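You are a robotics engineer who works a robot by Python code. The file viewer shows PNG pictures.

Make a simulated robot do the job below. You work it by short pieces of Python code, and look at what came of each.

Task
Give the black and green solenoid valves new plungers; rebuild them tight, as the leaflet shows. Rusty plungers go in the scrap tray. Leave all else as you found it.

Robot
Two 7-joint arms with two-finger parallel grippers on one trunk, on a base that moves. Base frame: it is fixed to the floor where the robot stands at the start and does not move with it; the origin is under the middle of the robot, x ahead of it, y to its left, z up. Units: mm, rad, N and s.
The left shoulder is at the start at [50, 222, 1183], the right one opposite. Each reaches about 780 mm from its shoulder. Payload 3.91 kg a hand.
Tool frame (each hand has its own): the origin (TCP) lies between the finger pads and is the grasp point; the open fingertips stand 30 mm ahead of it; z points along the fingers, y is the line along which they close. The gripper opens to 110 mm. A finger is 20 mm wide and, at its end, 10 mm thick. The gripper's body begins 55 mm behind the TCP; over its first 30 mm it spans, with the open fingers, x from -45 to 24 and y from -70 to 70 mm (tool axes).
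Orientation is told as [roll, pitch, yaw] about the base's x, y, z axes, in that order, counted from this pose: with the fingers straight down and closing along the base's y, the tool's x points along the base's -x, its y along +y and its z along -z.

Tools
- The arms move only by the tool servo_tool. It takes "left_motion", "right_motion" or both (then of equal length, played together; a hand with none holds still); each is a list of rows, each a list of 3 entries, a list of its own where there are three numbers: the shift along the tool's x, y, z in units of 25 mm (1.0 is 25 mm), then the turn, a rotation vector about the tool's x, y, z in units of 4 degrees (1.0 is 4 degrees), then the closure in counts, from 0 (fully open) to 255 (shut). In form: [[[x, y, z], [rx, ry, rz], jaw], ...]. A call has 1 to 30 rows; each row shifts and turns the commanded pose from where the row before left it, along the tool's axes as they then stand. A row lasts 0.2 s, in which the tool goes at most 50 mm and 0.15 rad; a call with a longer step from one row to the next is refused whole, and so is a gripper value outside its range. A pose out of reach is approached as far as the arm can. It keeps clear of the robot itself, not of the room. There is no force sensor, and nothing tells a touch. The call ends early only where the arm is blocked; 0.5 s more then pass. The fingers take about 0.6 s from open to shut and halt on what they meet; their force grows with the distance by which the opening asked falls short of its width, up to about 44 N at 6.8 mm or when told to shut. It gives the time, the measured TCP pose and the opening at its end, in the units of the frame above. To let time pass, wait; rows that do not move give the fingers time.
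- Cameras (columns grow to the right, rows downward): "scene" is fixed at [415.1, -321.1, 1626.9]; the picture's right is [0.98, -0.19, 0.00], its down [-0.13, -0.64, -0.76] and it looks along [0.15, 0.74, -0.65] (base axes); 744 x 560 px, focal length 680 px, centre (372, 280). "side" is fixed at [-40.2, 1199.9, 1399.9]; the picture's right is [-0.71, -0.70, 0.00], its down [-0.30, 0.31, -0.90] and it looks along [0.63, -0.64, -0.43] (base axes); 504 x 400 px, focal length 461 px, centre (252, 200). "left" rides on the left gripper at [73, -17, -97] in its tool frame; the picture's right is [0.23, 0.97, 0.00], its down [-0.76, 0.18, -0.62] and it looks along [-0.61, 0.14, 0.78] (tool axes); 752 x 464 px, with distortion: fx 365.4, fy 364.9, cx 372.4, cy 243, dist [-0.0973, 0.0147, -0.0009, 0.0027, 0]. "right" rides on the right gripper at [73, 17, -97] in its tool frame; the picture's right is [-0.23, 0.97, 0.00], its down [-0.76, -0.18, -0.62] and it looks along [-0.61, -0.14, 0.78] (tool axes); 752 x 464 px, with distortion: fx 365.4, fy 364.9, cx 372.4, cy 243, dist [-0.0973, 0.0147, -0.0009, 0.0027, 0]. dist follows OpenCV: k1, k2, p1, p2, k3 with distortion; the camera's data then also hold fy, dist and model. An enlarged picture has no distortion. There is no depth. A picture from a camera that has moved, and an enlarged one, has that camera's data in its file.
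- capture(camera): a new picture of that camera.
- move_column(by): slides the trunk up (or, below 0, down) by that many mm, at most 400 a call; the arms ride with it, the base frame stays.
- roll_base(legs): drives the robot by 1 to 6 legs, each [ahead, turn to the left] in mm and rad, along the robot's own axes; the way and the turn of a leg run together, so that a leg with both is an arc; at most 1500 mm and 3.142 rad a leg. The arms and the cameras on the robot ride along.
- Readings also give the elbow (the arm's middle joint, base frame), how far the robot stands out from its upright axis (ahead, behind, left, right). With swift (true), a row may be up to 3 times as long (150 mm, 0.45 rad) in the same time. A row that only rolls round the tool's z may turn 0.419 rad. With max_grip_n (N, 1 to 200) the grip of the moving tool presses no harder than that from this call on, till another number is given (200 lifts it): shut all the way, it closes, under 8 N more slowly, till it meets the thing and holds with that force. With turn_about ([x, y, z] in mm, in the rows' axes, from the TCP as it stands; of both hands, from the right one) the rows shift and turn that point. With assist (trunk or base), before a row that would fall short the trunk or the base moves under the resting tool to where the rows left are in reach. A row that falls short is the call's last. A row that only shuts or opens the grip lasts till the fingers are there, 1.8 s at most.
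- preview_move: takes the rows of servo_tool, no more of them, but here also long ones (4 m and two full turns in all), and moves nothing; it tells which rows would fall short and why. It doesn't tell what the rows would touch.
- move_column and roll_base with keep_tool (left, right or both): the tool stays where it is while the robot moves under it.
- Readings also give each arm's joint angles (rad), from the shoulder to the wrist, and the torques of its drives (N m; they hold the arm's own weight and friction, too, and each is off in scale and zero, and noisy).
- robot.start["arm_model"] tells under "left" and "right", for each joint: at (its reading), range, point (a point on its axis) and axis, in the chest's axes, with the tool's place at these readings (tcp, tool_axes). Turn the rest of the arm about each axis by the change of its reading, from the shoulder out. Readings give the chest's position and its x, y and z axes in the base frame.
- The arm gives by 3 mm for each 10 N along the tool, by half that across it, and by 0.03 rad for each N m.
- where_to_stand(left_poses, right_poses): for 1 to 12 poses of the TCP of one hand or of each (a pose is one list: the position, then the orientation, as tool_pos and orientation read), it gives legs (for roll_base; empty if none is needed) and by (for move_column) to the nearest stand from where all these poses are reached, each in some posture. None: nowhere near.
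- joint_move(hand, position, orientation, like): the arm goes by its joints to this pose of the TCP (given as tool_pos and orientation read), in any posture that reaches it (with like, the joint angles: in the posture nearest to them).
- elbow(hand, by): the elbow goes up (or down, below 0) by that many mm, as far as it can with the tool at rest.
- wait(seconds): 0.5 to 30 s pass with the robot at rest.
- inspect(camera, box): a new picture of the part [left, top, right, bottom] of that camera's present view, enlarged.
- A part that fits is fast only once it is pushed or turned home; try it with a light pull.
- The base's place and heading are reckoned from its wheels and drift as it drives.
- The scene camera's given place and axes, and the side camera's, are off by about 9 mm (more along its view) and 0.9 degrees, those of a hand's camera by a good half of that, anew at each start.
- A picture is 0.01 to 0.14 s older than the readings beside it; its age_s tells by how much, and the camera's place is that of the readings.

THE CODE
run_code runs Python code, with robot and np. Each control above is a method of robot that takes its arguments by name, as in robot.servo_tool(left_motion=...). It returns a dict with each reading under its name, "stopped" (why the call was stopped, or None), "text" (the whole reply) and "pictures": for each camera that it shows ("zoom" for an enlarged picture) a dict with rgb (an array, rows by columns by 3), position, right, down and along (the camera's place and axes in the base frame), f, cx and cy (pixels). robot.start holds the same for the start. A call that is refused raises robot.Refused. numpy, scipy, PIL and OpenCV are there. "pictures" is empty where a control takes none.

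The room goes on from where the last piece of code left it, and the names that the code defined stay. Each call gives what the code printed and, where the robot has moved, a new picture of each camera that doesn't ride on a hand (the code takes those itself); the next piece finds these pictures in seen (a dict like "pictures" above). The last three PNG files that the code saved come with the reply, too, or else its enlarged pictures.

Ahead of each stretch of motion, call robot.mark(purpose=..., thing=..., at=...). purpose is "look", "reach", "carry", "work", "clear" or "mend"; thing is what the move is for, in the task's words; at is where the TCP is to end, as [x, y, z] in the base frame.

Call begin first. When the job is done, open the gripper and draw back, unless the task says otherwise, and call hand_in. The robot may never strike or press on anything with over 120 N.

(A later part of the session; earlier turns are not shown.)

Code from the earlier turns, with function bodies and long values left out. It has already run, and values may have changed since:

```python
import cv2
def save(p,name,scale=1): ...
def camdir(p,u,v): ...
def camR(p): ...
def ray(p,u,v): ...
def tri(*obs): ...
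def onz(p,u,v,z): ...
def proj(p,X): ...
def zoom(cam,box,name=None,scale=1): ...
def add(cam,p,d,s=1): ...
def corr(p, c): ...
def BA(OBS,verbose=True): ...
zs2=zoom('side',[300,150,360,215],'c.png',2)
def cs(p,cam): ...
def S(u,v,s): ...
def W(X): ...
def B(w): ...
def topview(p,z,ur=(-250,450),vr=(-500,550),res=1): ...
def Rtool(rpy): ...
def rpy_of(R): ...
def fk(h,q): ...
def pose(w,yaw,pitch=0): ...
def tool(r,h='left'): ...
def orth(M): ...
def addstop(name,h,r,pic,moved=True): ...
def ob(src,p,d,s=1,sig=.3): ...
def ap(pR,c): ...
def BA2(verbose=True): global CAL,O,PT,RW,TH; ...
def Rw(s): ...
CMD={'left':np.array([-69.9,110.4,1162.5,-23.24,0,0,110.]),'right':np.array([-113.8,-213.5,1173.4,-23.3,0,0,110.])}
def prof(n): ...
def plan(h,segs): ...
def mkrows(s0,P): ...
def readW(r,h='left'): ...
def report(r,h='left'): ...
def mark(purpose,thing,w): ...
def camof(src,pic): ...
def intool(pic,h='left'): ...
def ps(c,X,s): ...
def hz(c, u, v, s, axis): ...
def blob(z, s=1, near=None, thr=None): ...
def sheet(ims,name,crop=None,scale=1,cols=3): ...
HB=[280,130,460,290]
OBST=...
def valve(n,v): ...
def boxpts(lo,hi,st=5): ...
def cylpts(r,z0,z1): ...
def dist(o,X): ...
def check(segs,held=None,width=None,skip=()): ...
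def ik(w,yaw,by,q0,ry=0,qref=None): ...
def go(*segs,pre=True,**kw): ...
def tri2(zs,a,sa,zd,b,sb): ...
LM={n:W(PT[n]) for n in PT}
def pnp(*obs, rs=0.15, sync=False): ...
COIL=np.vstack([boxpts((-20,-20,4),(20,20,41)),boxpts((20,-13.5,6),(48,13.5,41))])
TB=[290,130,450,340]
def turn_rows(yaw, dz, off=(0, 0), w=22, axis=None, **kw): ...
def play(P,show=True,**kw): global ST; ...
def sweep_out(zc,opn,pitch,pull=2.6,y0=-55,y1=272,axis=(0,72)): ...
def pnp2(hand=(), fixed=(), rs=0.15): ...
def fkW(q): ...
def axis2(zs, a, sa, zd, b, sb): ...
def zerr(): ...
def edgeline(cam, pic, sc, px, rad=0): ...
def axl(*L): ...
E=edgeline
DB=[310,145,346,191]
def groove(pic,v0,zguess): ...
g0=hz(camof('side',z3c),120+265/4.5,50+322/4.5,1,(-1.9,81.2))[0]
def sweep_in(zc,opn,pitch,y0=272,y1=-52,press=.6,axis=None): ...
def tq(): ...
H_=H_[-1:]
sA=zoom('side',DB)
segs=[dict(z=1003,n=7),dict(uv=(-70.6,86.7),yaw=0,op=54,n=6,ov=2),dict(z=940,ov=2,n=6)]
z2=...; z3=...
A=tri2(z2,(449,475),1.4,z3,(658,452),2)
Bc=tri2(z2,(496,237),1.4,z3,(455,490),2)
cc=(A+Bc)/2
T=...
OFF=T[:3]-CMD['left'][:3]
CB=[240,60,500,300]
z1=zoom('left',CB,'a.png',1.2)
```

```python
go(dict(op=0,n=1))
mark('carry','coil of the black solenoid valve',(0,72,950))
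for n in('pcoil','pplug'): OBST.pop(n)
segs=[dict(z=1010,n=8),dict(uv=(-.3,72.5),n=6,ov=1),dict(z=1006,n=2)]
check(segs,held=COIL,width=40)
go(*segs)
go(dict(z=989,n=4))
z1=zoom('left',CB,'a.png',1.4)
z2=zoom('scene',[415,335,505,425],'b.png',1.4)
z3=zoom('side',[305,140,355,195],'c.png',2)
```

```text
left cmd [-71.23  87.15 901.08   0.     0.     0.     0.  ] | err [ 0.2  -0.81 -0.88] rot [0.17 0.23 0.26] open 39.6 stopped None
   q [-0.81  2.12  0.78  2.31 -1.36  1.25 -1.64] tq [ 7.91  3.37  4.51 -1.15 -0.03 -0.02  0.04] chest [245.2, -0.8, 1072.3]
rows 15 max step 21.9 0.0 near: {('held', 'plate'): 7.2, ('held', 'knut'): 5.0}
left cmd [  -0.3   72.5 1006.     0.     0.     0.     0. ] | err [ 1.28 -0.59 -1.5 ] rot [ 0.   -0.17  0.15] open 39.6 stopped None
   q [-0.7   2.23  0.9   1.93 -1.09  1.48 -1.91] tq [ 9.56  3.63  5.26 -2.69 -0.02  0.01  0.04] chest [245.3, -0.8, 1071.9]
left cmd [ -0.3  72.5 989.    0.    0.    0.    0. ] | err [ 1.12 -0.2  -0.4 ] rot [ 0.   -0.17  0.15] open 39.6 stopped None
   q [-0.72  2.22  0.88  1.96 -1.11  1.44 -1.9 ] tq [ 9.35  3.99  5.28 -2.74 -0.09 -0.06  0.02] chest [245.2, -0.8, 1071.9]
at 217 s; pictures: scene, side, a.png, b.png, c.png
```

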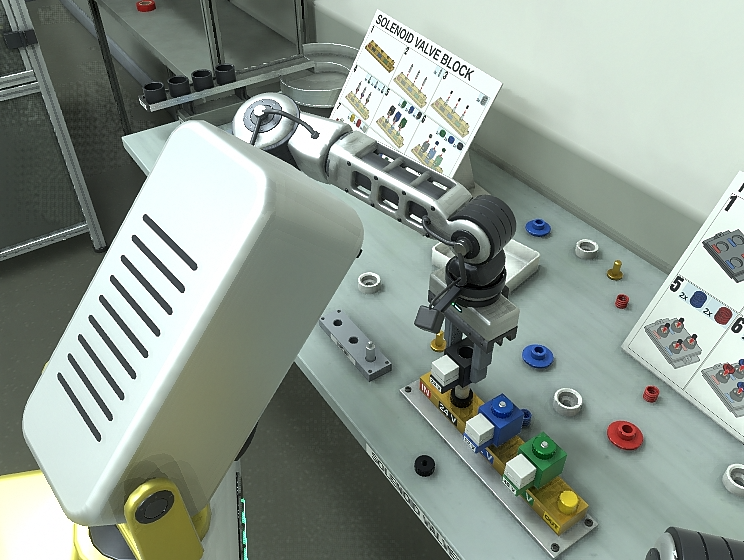

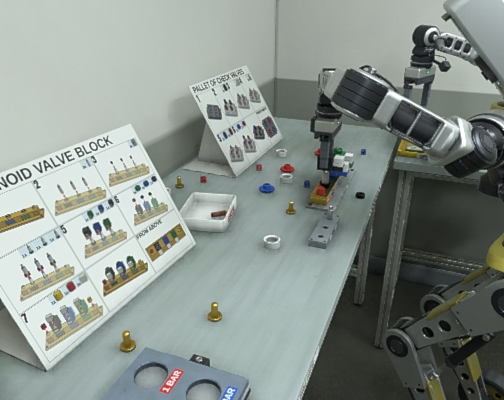

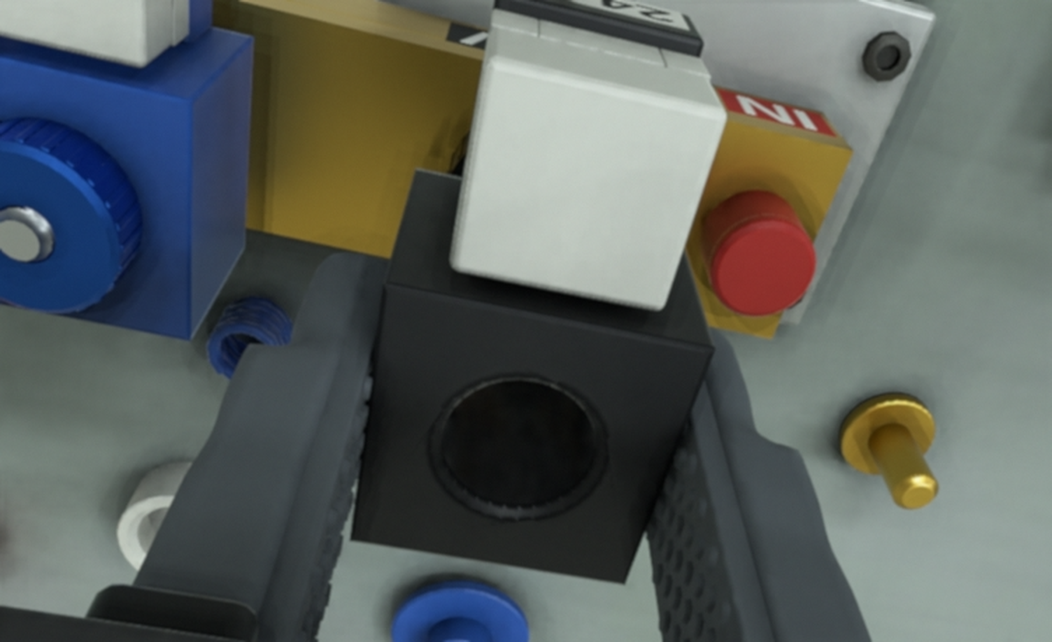

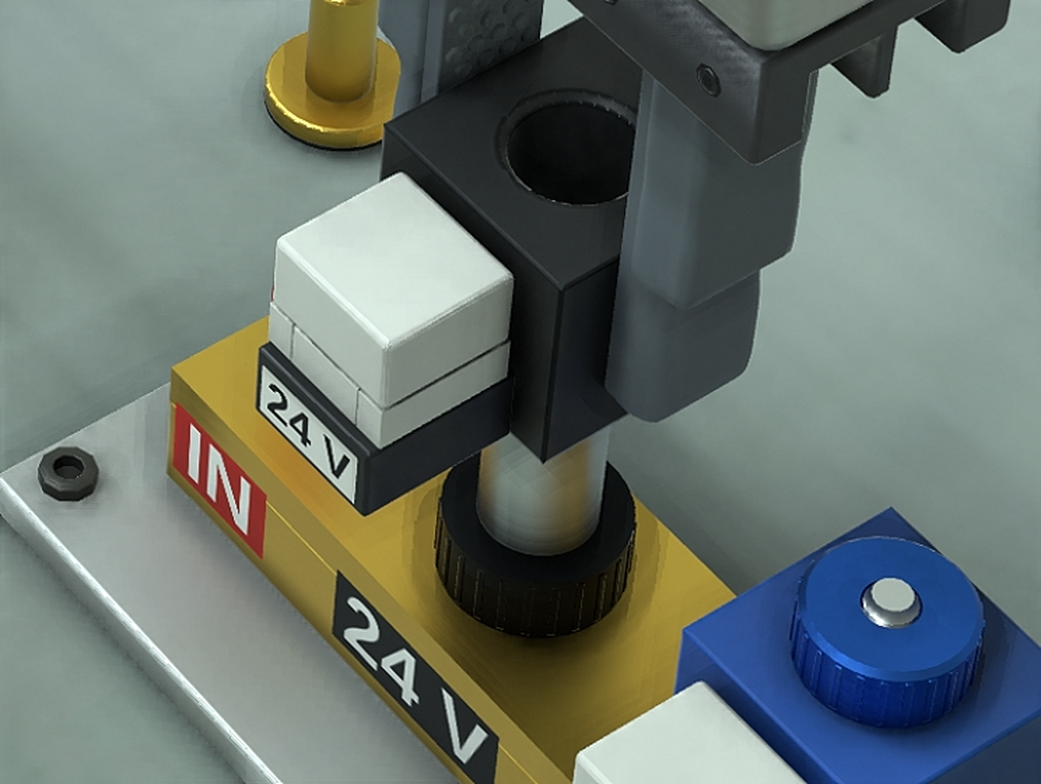

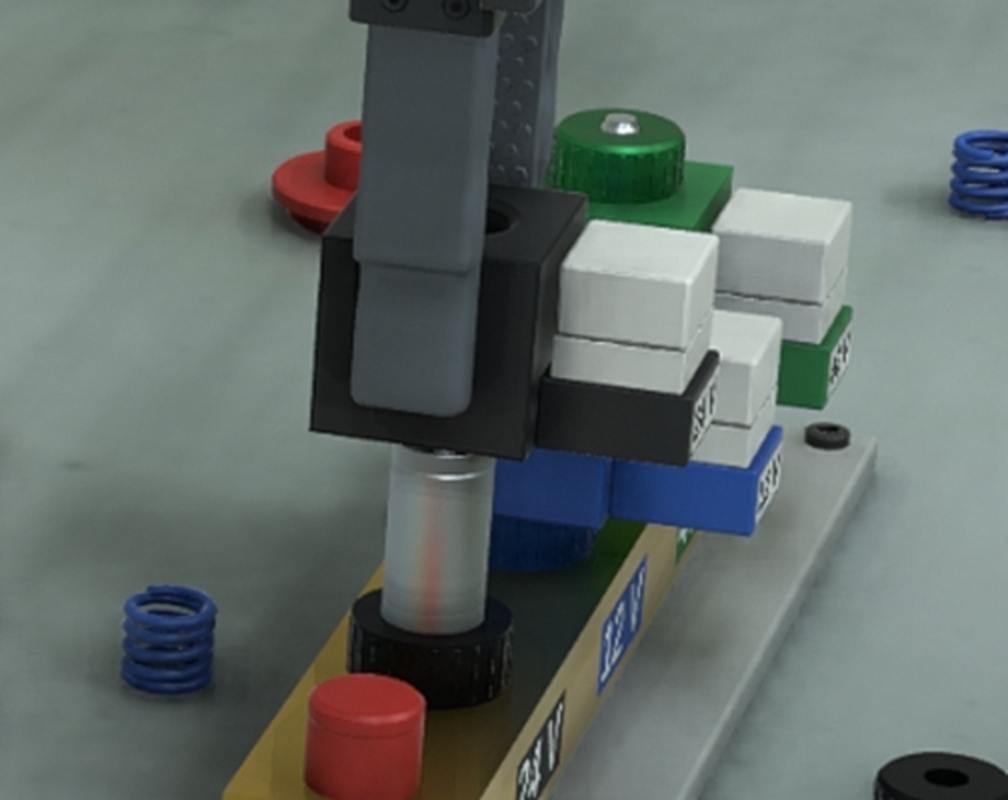

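```python
A=tri2(z2,(561,290),1.4,z3,(588,195),2); A2=tri2(z2,(384,124),1.4,z3,(539,263),2); print('cFO ref',LM['cFO'],'cFI ref',LM['cFI'])
T=pnp2([(z1,1.4,{'bS':(17,238),'s1':(888,55),'red':(763,268),'brass':(918,494),'bFI':(853,150),'bBI':(774,338)})])
c=intool(z1); zt=T[2]-A[2]; Q=[onz(c,*S(*p,1.4),zt) for p in [(385,285),(714,348),(626,583),(351,540)]]; ctr=np.mean(Q,0); print(ctr,T[:3]+Rw(T)@ctr)
print('bottom corner',axl(E('scene',z2,1.4,(543,461)),E('side',z3,2,(578,200))))
```

```text
tri [-19.18  52.93 986.85] [0.07 0.07]
tri [-19.42  92.66 986.97] [0.18 0.18]
cFO ref [-19.92  52.42 946.12] cFI ref [-19.89  91.93 945.4 ]
true [  1.27  73.36 989.66   0.07  -0.08  -0.11] off [ 1.57  0.86  0.66  0.07 -0.08 -0.11] res [0.1  0.09 0.55 0.13 0.3  0.57]
[ 0.52 -0.01  2.8 ] [  0.75  73.35 986.85]
bottom corner [-17.67  53.93]
at 217 s; pictures: none, as the robot has not moved
```

```python
go(dict(du=-.7,dv=-.9,dz=-2,n=2),dict(z=977,n=4)); e=zerr(); print(e)
if np.mean(e)<1.5:
    go(dict(z=946.9,n=7)); print(zerr())
z1=zoom('left',CB,'a.png',1.2)
z2=zoom('scene',[410,340,510,440],'b.png',1.3)
```

```text
left cmd [ -1.   71.6 977.    0.    0.    0.    0. ] | err [ 0.61  1.44 -2.7 ] rot [ 0.   -0.17  0.15] open 39.6 stopped None
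   q [-0.74  2.22  0.87  1.98 -1.14  1.4  -1.89] tq [ 9.53  3.53  5.31 -2.4  -0.06 -0.02  0.06] chest [245.2, -0.8, 1071.9]
(-2.7, 0.02)
left cmd [ -1.   71.6 946.9   0.    0.    0.    0. ] | err [ 0.69  0.86 -0.4 ] rot [ 0.   -0.17  0.15] open 39.6 stopped None
   q [-0.79  2.22  0.83  2.   -1.19  1.33 -1.87] tq [ 7.6   4.28  4.05 -1.94  0.09 -0.1  -0.02] chest [244.9, -0.9, 1072.1]
(-0.4, 1.78)
at 220 s; pictures: scene, side, a.png, b.png
```

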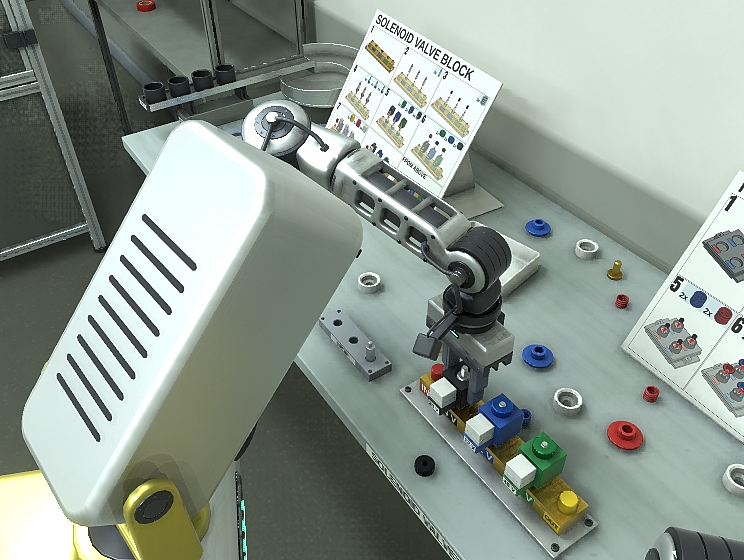

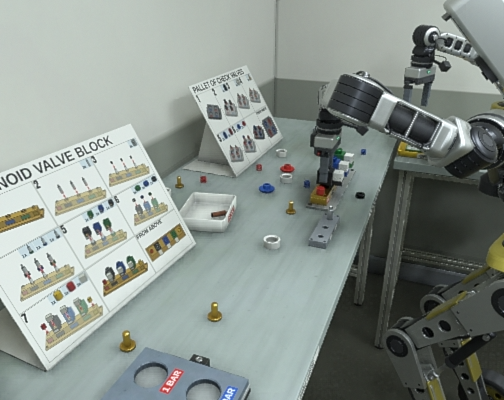

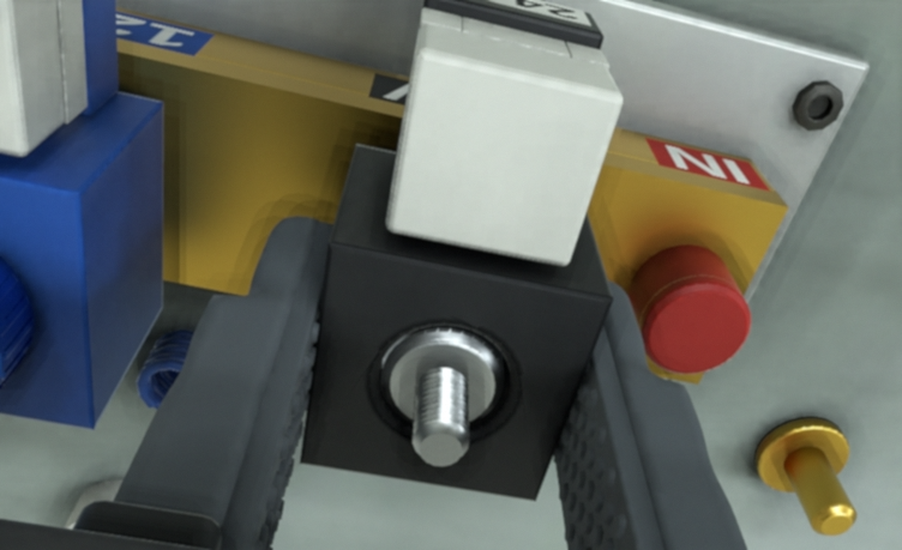

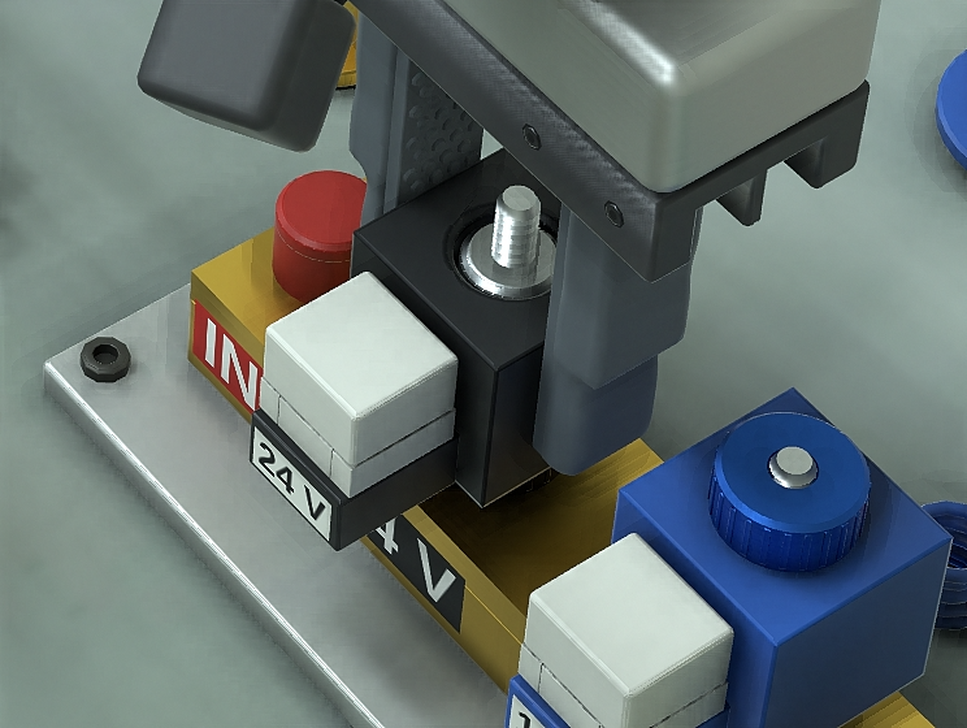

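```python
mark('clear','coil of the black solenoid valve',(0,72,1000))
go(dict(op=52,n=1),show=False)
valve('k',72); OBST['knut']=('c',(0,72),4,960); OBST.pop('ktube'); OBST.pop('kcollar')
mark('reach','nut of the black solenoid valve',(-92.3,30.3,894))
for yw in (140,160,175):
    segs=[dict(z=1003,n=6),dict(yaw=yw,w=8.4,ov=2),dict(uv=(-92.3,30.3),op=40,n=12,ov=int(yw/8.4)+1),dict(z=925,ov=8,n=9)]
    print(yw); check(segs+[dict(z=893.5,n=5)])
```

```text
140
rows 30 max step 17.0 8.2 near: {('fing', 'red'): 7.0, ('fing', 'bcoil'): 8.6, ('fing', 'kcoil'): 5.6, ('fing', 'pnut'): 5.2, ('body', 'kplug'): 4.5, ('body', 'kcoil'): 9.4}
160
rows 33 max step 17.0 8.0 near: {('fing', 'red'): 7.0, ('fing', 'bcoil'): 8.6, ('fing', 'kcoil'): 5.6, ('fing', 'pnut'): 5.1, ('body', 'kplug'): 4.5}
175
rows 34 max step 17.0 8.3 near: {('fing', 'red'): 7.0, ('fing', 'bcoil'): 8.6, ('fing', 'kcoil'): 5.6, ('fing', 'pnut'): 5.1}
at 221 s; pictures: scene, side
```

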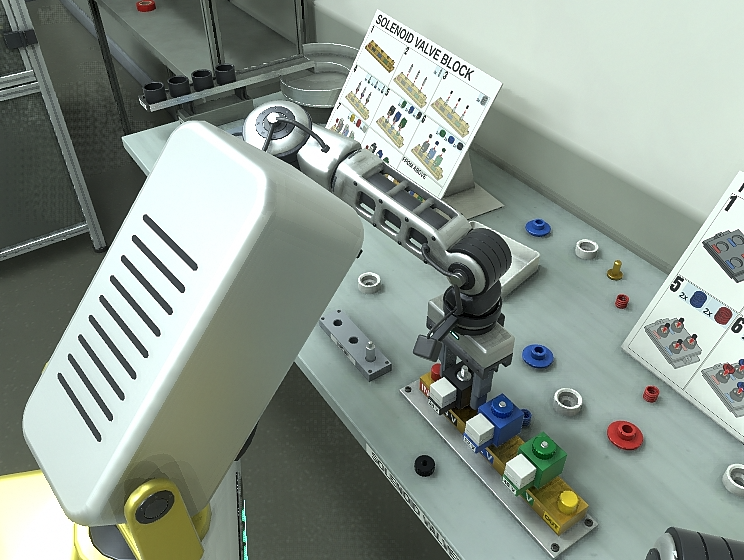

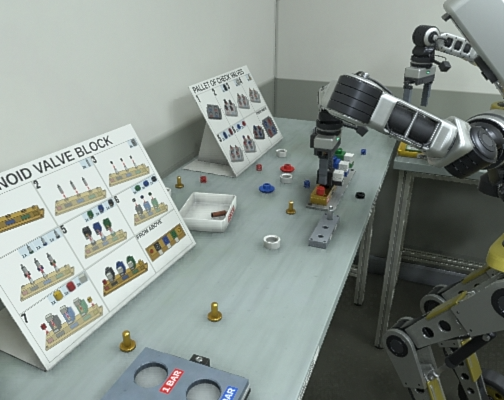

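```python
segs=[dict(z=1003,n=6),dict(yaw=175,w=8.4,ov=2),dict(uv=(-92.3,30.3),op=40,n=13,ov=22),dict(z=915,ov=9,n=10)]
if check(segs)>3:
    go(*segs)
    z1=zoom('left',[270,60,470,270],'a.png',1.4)
    z2=zoom('scene',[385,420,465,500],'b.png',1.2)
    z3=zoom('side',[335,165,385,215],'c.png',2)
```

```text
rows 29 max step 17.0 8.3 near: {('fing', 'red'): 7.0, ('fing', 'bcoil'): 8.6, ('fing', 'kcoil'): 5.6}
left cmd [-92.3  30.3 915.  175.    0.    0.   40. ] | err [ 1.4   1.35 -0.5 ] rot [ 0.07  0.17 -0.15] open 40.5 stopped None
   q [-0.79  2.39  0.82  2.28 -1.22  1.12  1.54] tq [ 8.7   2.61  4.04 -1.76 -0.07 -0.02  0.01] chest [245.2, -0.8, 1072.8]
at 227 s; pictures: scene, side, a.png, b.png, c.png
```

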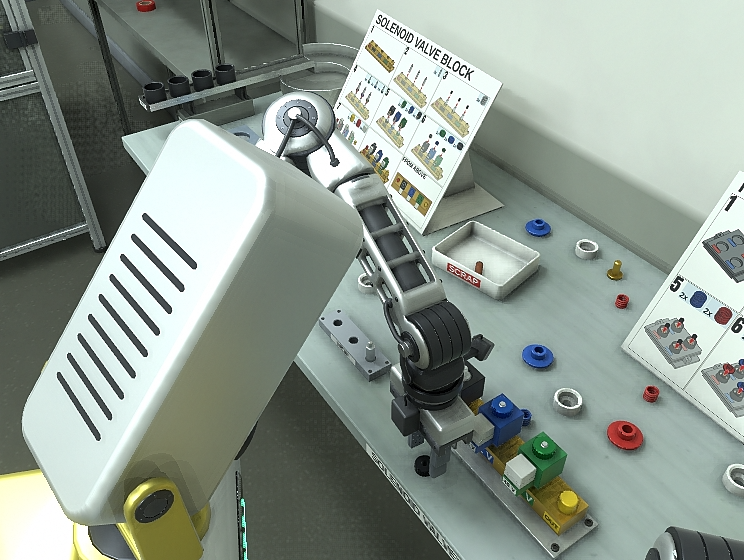

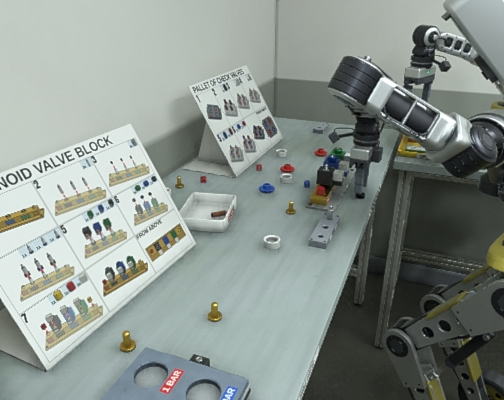

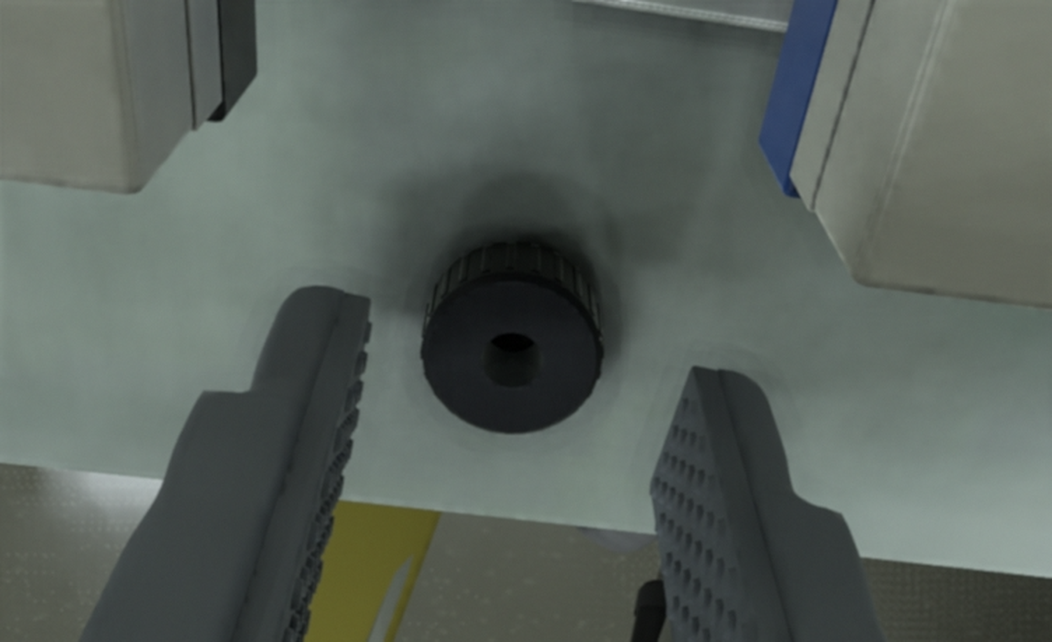

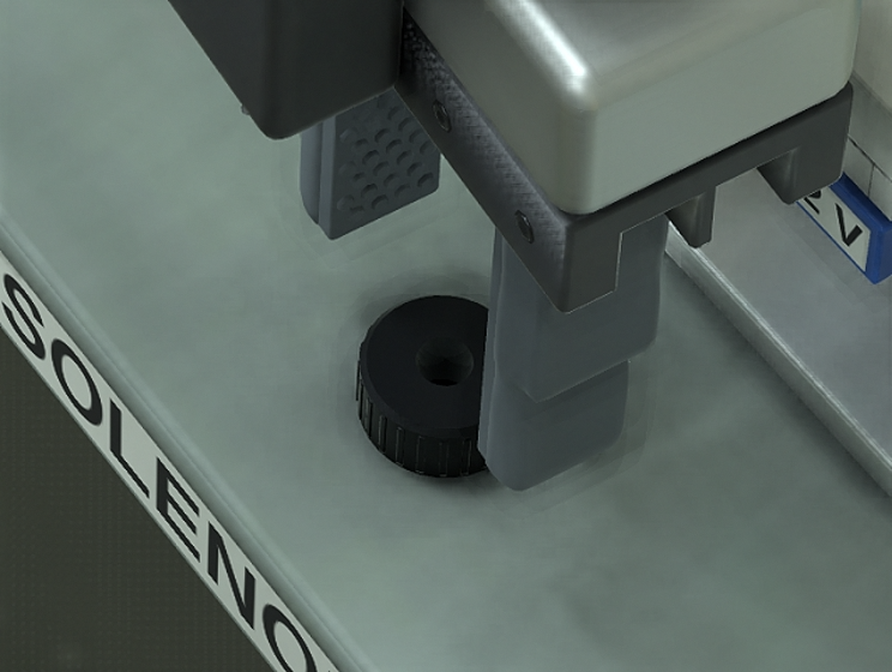

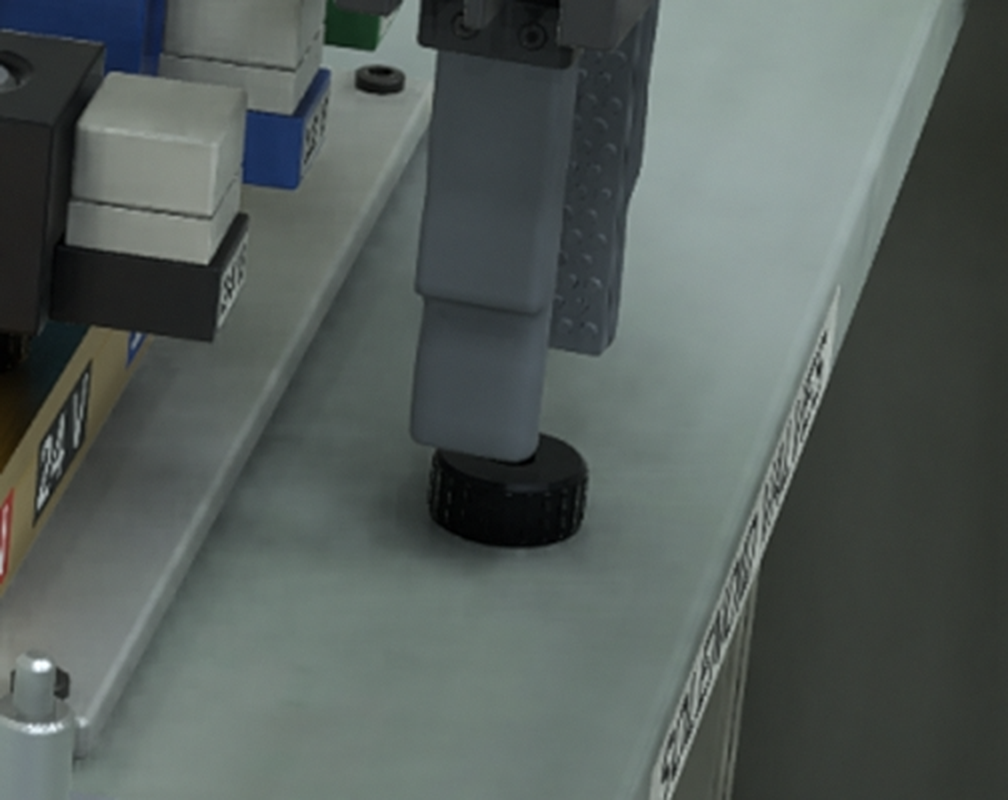

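```python
NT=(-92.3,30.3,873.2)
T=pnp2([(z1,1.4,{NT:(513,360)})],[('scene',z2,1.2,{(-1,-1):(331,241),(1,-1):(439,187)}),('side',z3,2,{(-1,1):(601,356)})])
OFF=T[:3]-CMD['left'][:3]
go(dict(uv=np.array(NT[:2])-OFF[:2],n=2),dict(z=894-OFF[2],op=34,n=5,ov=2))
z1=zoom('left',HB,'a.png',1.3); print('ref',ps(intool(z1),(0,0,20.8),1.3))
```

```text
true [-91.05  29.43 915.01 174.85  -0.09  -0.16] off [ 1.25 -0.87  0.01 -0.15 -0.09 -0.16] res [0.36 0.13 0.32 1.  ]
left cmd [-93.55  31.17 893.99 175.     0.     0.    34.  ] | err [ 0.62  0.58 -1.59] rot [0.03 0.34 0.25] open 34.5 stopped None
   q [-0.83  2.4   0.78  2.29 -1.29  1.06  1.58] tq [ 8.71  2.66  3.98 -1.6  -0.11 -0.02  0.06] chest [245.2, -0.8, 1072.8]
ref [478.2  264.77]
at 228 s; pictures: scene, side, a.png
```

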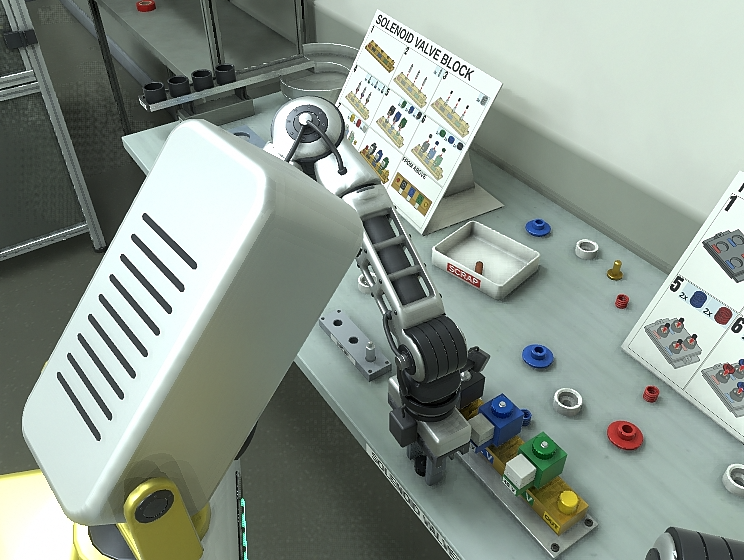

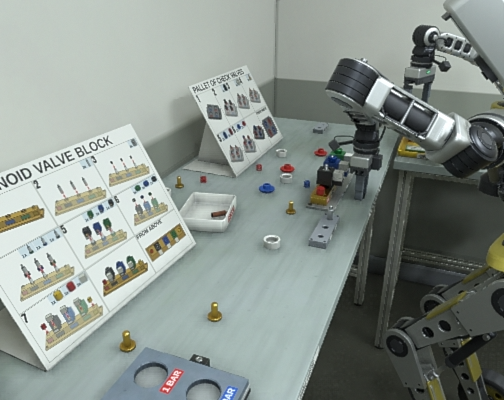

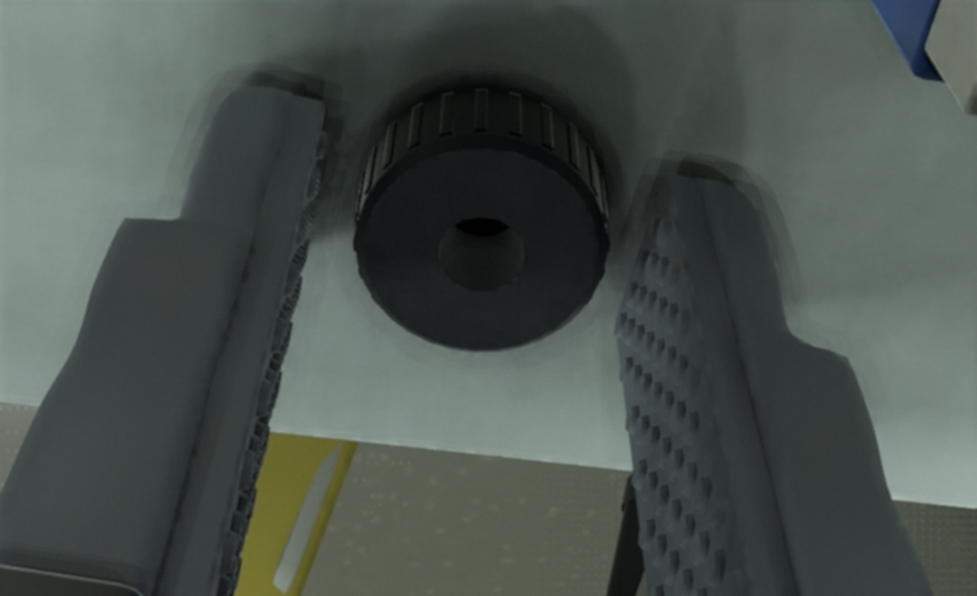

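```python
go(dict(du=1.0,dv=-.4,n=2),dict(op=0,n=1))
za=zoom('left',HB)
mark('carry','nut of the black solenoid valve',(0,72,983))
OBST.pop('pnut'); NUT=cylpts(13.3,20.8,32.8)
segs=[dict(z=1008,n=9),dict(yaw=272,w=8.4,ov=6),dict(uv=(-.8,71.8),n=8,ov=10),dict(z=996,ov=2,n=3)]
if check(segs,held=NUT,width=26)>2.5:
    go(*segs)
    zb=zoom('left',HB); sheet([za,zb],'a.png',crop=(220,0,520,330),scale=1.8)
    z2=zoom('scene',[440,345,490,395],'b.png',1.3)
    z3=zoom('side',[315,148,343,180],'c.png',2)
```

```text
left cmd [-92.55  30.77 893.99 175.     0.     0.     0.  ] | err [ 0.79  0.92 -1.39] rot [0.03 0.34 0.25] open 24.8 stopped None
   q [-0.83  2.41  0.78  2.29 -1.29  1.06  1.58] tq [ 8.92  2.19  4.11 -1.58 -0.05  0.05  0.03] chest [245.2, -0.8, 1072.8]
rows 19 max step 20.1 8.1 near: {('fing', 'knut'): 10.3, ('held', 'knut'): 9.1}
left cmd [ -0.8  71.8 996.  272.    0.    0.    0. ] | err [ 1.67  1.13 -1.7 ] rot [ 0.   -0.06  0.08] open 24.8 stopped None
   q [-0.48  2.41  0.55  1.95 -0.92  1.23  2.71] tq [ 8.94  3.65  4.23 -3.27 -0.1  -0.01 -0.01] chest [245.3, -0.7, 1073.1]
at 233 s; pictures: scene, side, a.png, b.png, c.png
```

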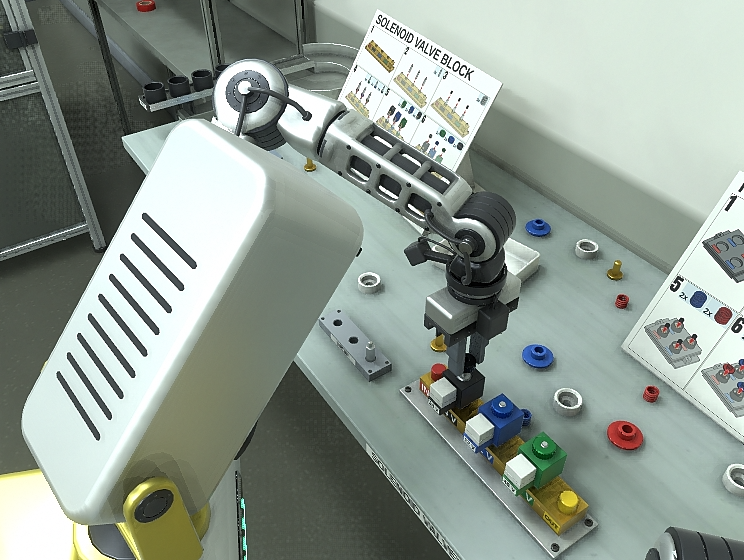

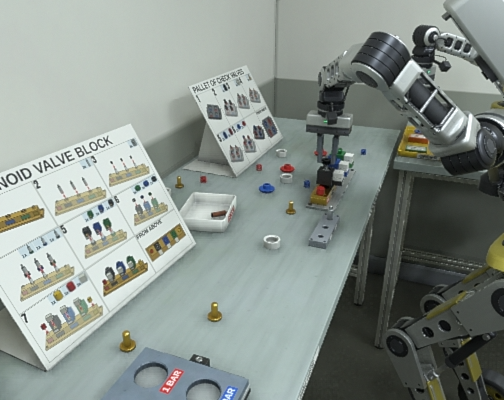

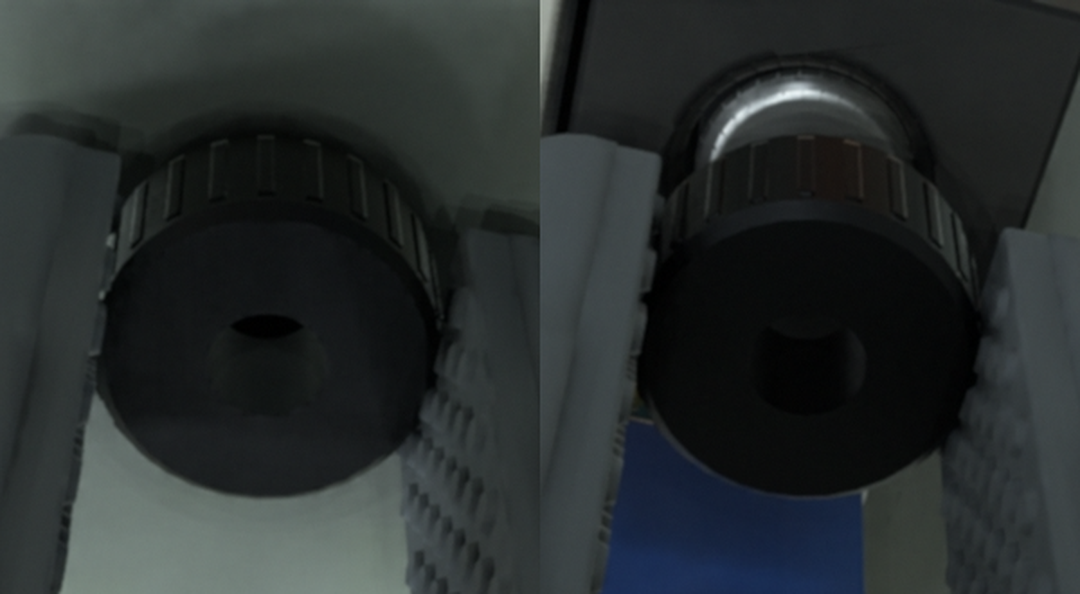

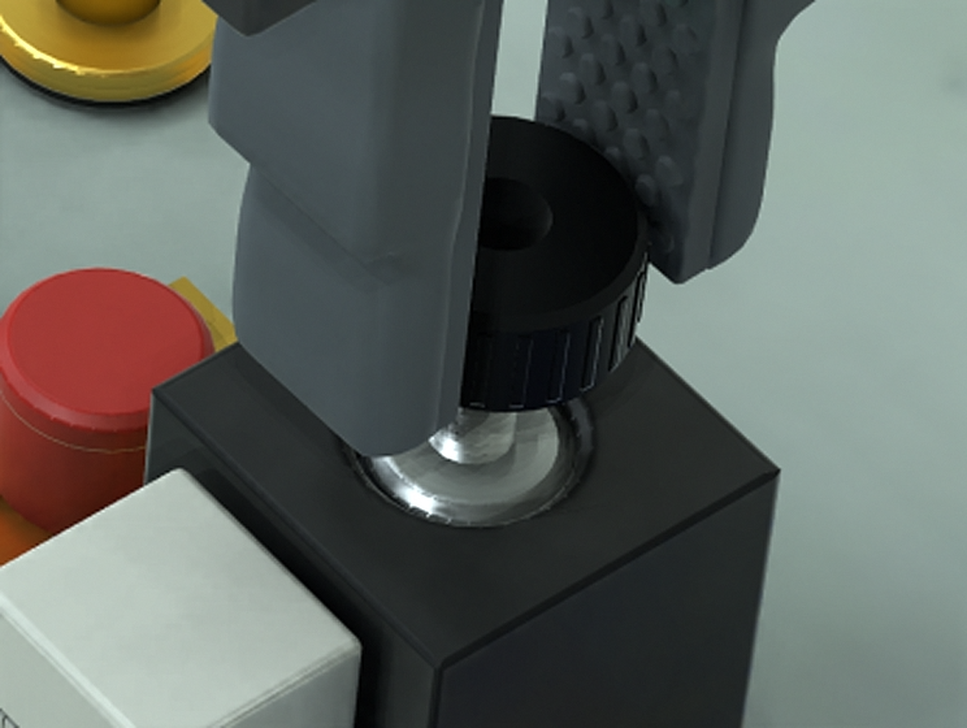

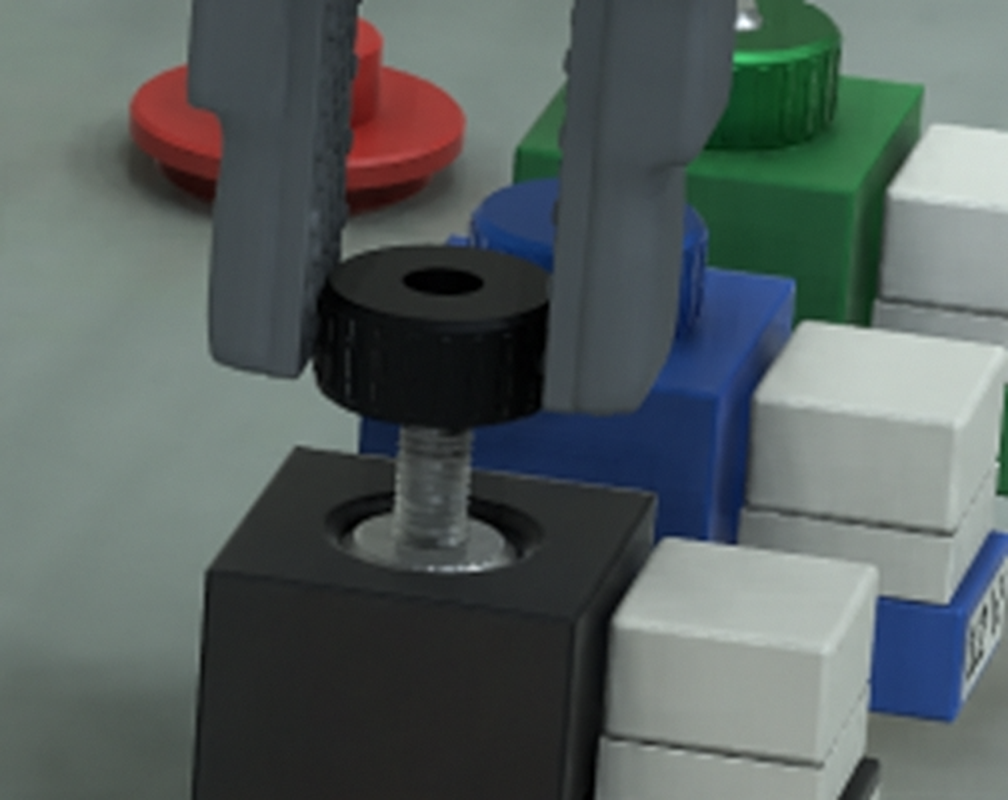

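```python
nh=tri2(z2,(505,214),1.3,z3,(443,281),2)
na=axl(E('scene',z2,1.3,(553,217),4.3),E('side',z3,2,(403,280),-4.3),E('side',z3,2,(483,283),4.3))
st=axl(E('scene',z2,1.3,(517,425),3.9),E('side',z3,2,(396,480),-3.9),E('side',z3,2,(471,484),3.9))
print(na,st,na-st)
```

```text
tri [  0.53  71.31 973.92] [0.13 0.13]
[ 0.43 71.28] [-0.11 71.44] [ 0.55 -0.16]
at 233 s; pictures: none, as the robot has not moved
```

```python
NB=[315,148,343,180]
go(dict(du=-.55,dv=.15,dz=-1.5,n=2),dict(z=988.5,n=4)); e=zerr(); print(e); sA=zoom('side',NB)
if np.mean(e)<1.2:
    mark('work','nut of the black solenoid valve',(0,72,979))
    go(dict(z=982.6,n=4)); print(zerr())
sB=zoom('side',NB); sheet([sA,sB],'a.png',crop=(90,80,360,330),scale=2)
zb=zoom('left',HB); sheet([zb],'b.png',crop=(220,0,520,330),scale=1.8)
```

```text
left cmd [ -1.35  71.95 988.5  272.     0.     0.     0.  ] | err [-0.33  0.34 -2.1 ] rot [ 0.07 -0.4  -0.03] open 24.8 stopped None
   q [-0.49  2.41  0.54  1.97 -0.93  1.21  2.72] tq [ 8.3   4.08  4.08 -1.76  0.62  0.09  0.06] chest [245.5, -0.5, 1073.1]
(-2.1, -0.76)
left cmd [ -1.35  71.95 982.6  272.     0.     0.     0.  ] | err [ 1.57 -0.04  0.9 ] rot [-0.04 -0.4  -0.03] open 24.8 stopped None
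   q [-0.49  2.41  0.53  1.98 -0.94  1.2   2.72] tq [ 7.34  4.24  3.57 -2.35  0.35  0.41  0.  ] chest [245.3, -0.8, 1073.2]
(0.9, 0.48)
at 235 s; pictures: scene, side, a.png, b.png
```

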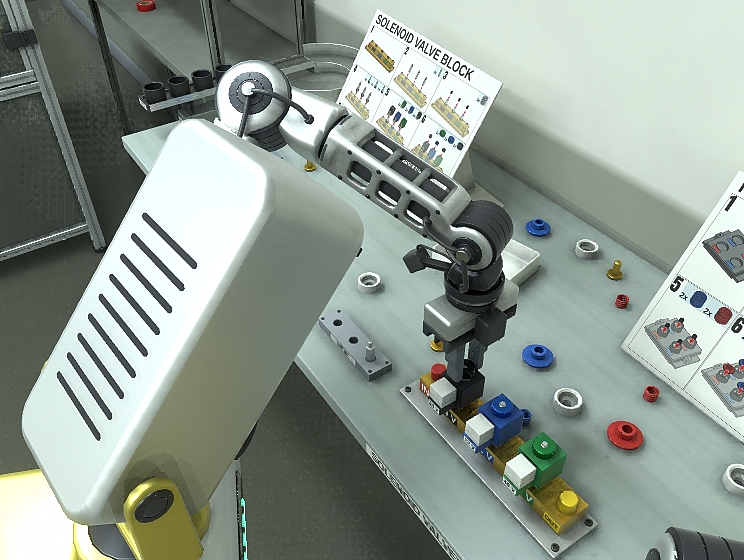

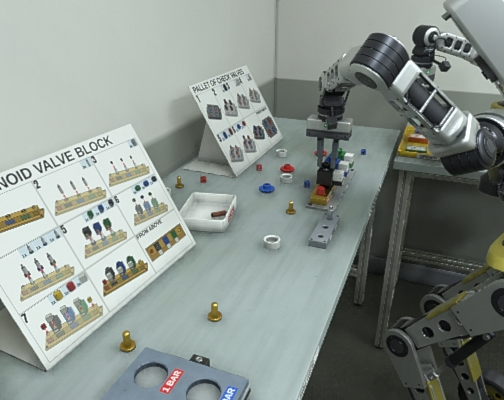

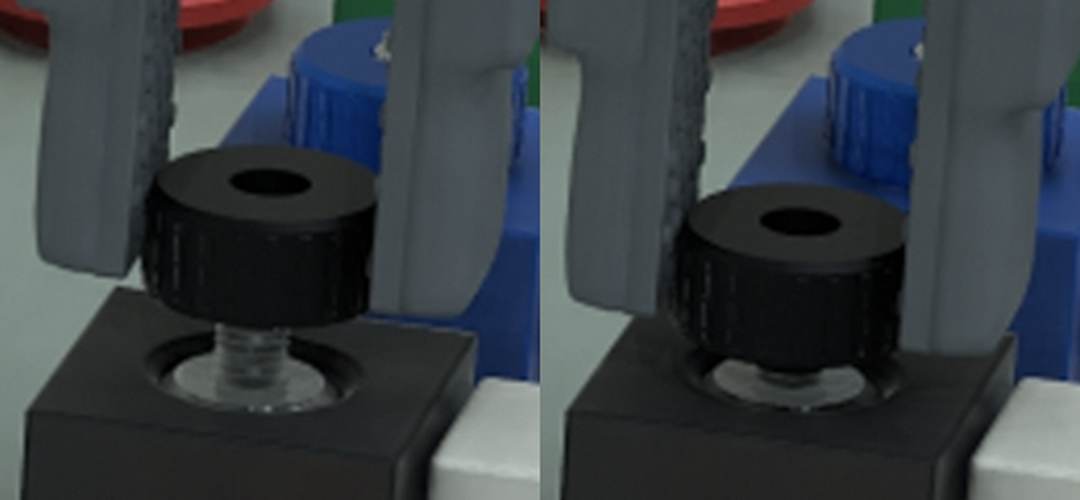

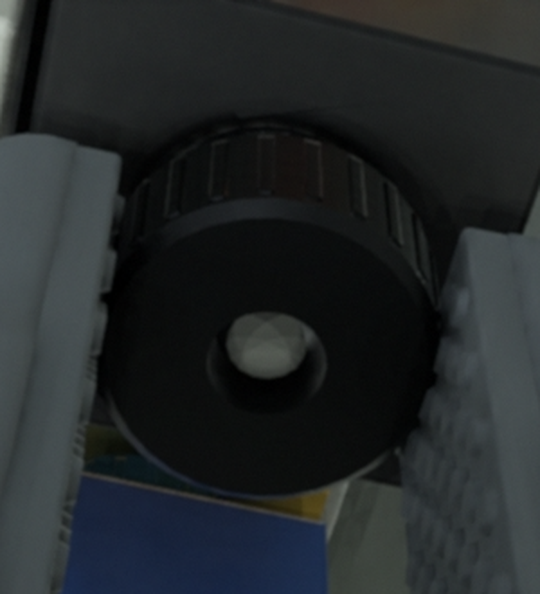

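```python
def nuttop(pic,v0,zguess,ch=2):
    c=camof('side',pic); dv=c['position'][:2]-np.array([0,v0]); dv/=np.linalg.norm(dv); t=np.array([-dv[1],dv[0]]); R_=12.4
    g=pic['rgb'].astype('f4')[...,ch].copy(); zs=np.arange(zguess-1.8,zguess+1.8,.05); pr=[]
    for z in zs:
        P=np.array([proj(c,[*(np.array([0,v0])+t*k-dv*np.sqrt(R_**2-k*k)),z]) for k in np.linspace(-3,3,13)],'f4')
        pr.append(cv2.remap(g,P[None,:,0].copy(),P[None,:,1].copy(),cv2.INTER_CUBIC).mean())
    d=np.abs(np.gradient(np.array(pr))); i=d.argmax(); w=np.clip(d-d.max()/2,0,None)*(np.abs(zs-zs[i])<.7); return round(float((w*zs).sum()/w.sum()),2)
n0=nuttop(zs2,72,957.5); print('seated',n0,'now',nuttop(sB,72,n0+5)-n0)
go(dict(yaw=-52,dz=-1.1,w=22),dict(uv=(-.7,71.9),n=4,ov=99)); print(zerr())
sA=zoom('side',NB); print('rise',nuttop(sA,72,n0+4.3)-n0); sheet([sB,sA],'a.png',crop=(90,80,360,330),scale=2)
```

```text
seated 956.24 now 6.309999999999945
left cmd [ -0.7  71.9 981.5 -52.    0.    0.    0. ] | err [-0.59  1.31  1.3 ] rot [ 0.12 -0.34  0.12] open 24.8 stopped None
   q [-0.86  2.17  1.04  1.97 -1.19  1.5  -2.76] tq [ 7.25  4.26  4.09 -1.25  0.12 -0.04 -0.03] chest [244.2, -1.1, 1071.9]
(1.3, 1.24)
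rise 5.1299999999999955
at 239 s; pictures: scene, side, a.png
```

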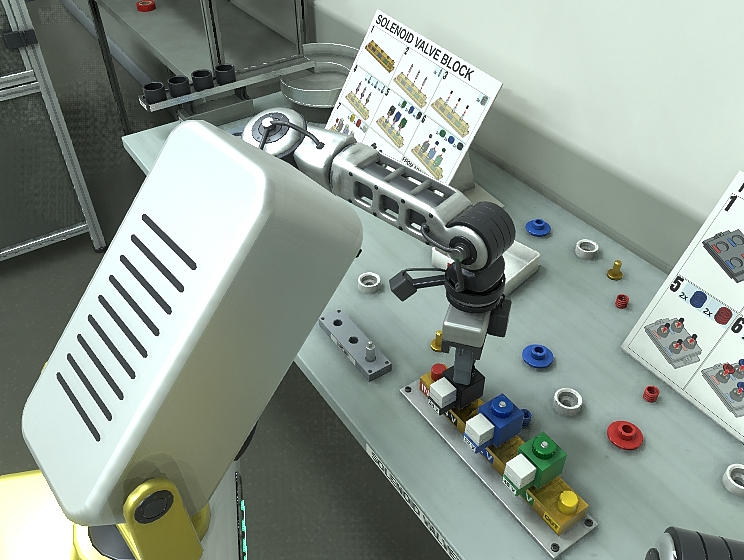

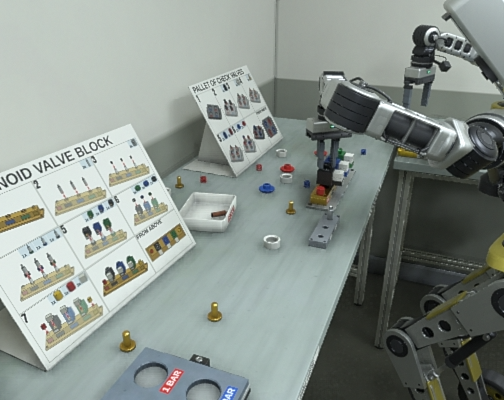

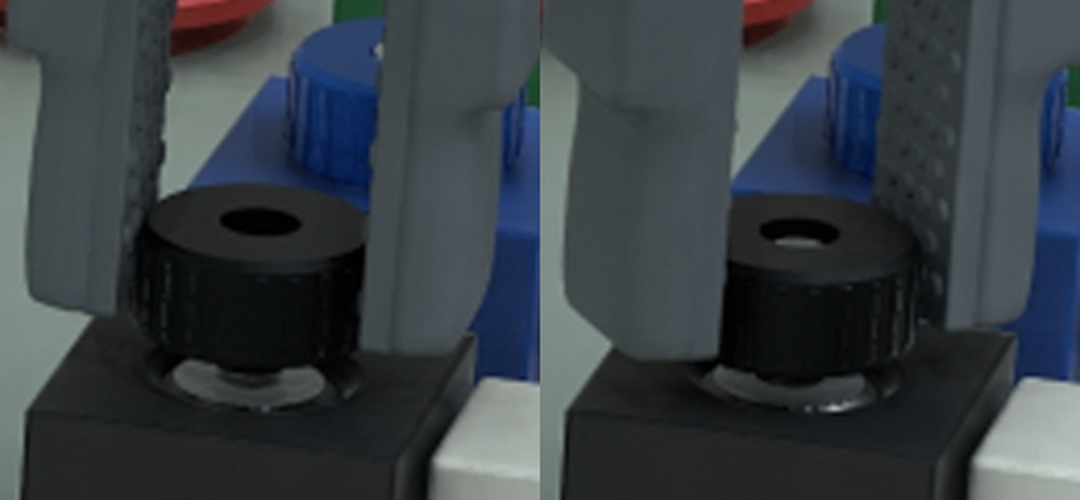

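```python
n0=957.55; rise=3.83
for k in range(3):
    sweep_in(979.1+rise,36,1.25,press=.3)
    sA=zoom('side',NB); r2=nuttop(sA,72,n0+rise-1.12)-n0; print('rise',r2)
    if abs(r2-(rise-1.125))>.4: print('unexpected'); break
    rise-=1.125
sheet([sA],'a.png',crop=(90,80,400,360),scale=2)
z2=zoom('scene',[410,340,510,440],'b.png',1.3)
```

```text
left cmd [ -0.7   71.9  981.51 -52.     0.     0.     0.  ] | err [-0.22  0.39 -1.21] rot [ 0.08 -0.01  0.18] open 24.8 stopped None
   q [-0.89  2.16  1.07  1.97 -1.21  1.51 -2.75] tq [ 9.97  3.87  5.27 -2.02  0.07  0.04 -0.02] chest [244.9, -0.0, 1073.2]
rise 2.810000000000059
left cmd [ -0.7   71.9  980.38 -52.     0.     0.     0.  ] | err [ 1.09  0.15 -1.88] rot [-0.13 -0.03 -0.16] open 24.1 stopped None
   q [-0.86  2.17  1.03  1.97 -1.19  1.49 -2.77] tq [ 8.12  3.32  4.75 -1.7   0.02  0.02 -0.03] chest [244.4, -0.1, 1072.1]
rise 1.6400000000001
left cmd [ -0.7   71.9  979.26 -52.     0.     0.     0.  ] | err [ 0.54  1.15 -1.56] rot [-0.18 -0.14  0.18] open 24.1 stopped None
   q [-0.86  2.17  1.03  1.98 -1.2   1.49 -2.76] tq [ 8.03  3.16  4.79 -1.55  0.04  0.03 -0.01] chest [244.3, -1.0, 1072.7]
rise -1.2699999999999818
unexpected
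at 266 s; pictures: scene, side, a.png, b.png
```

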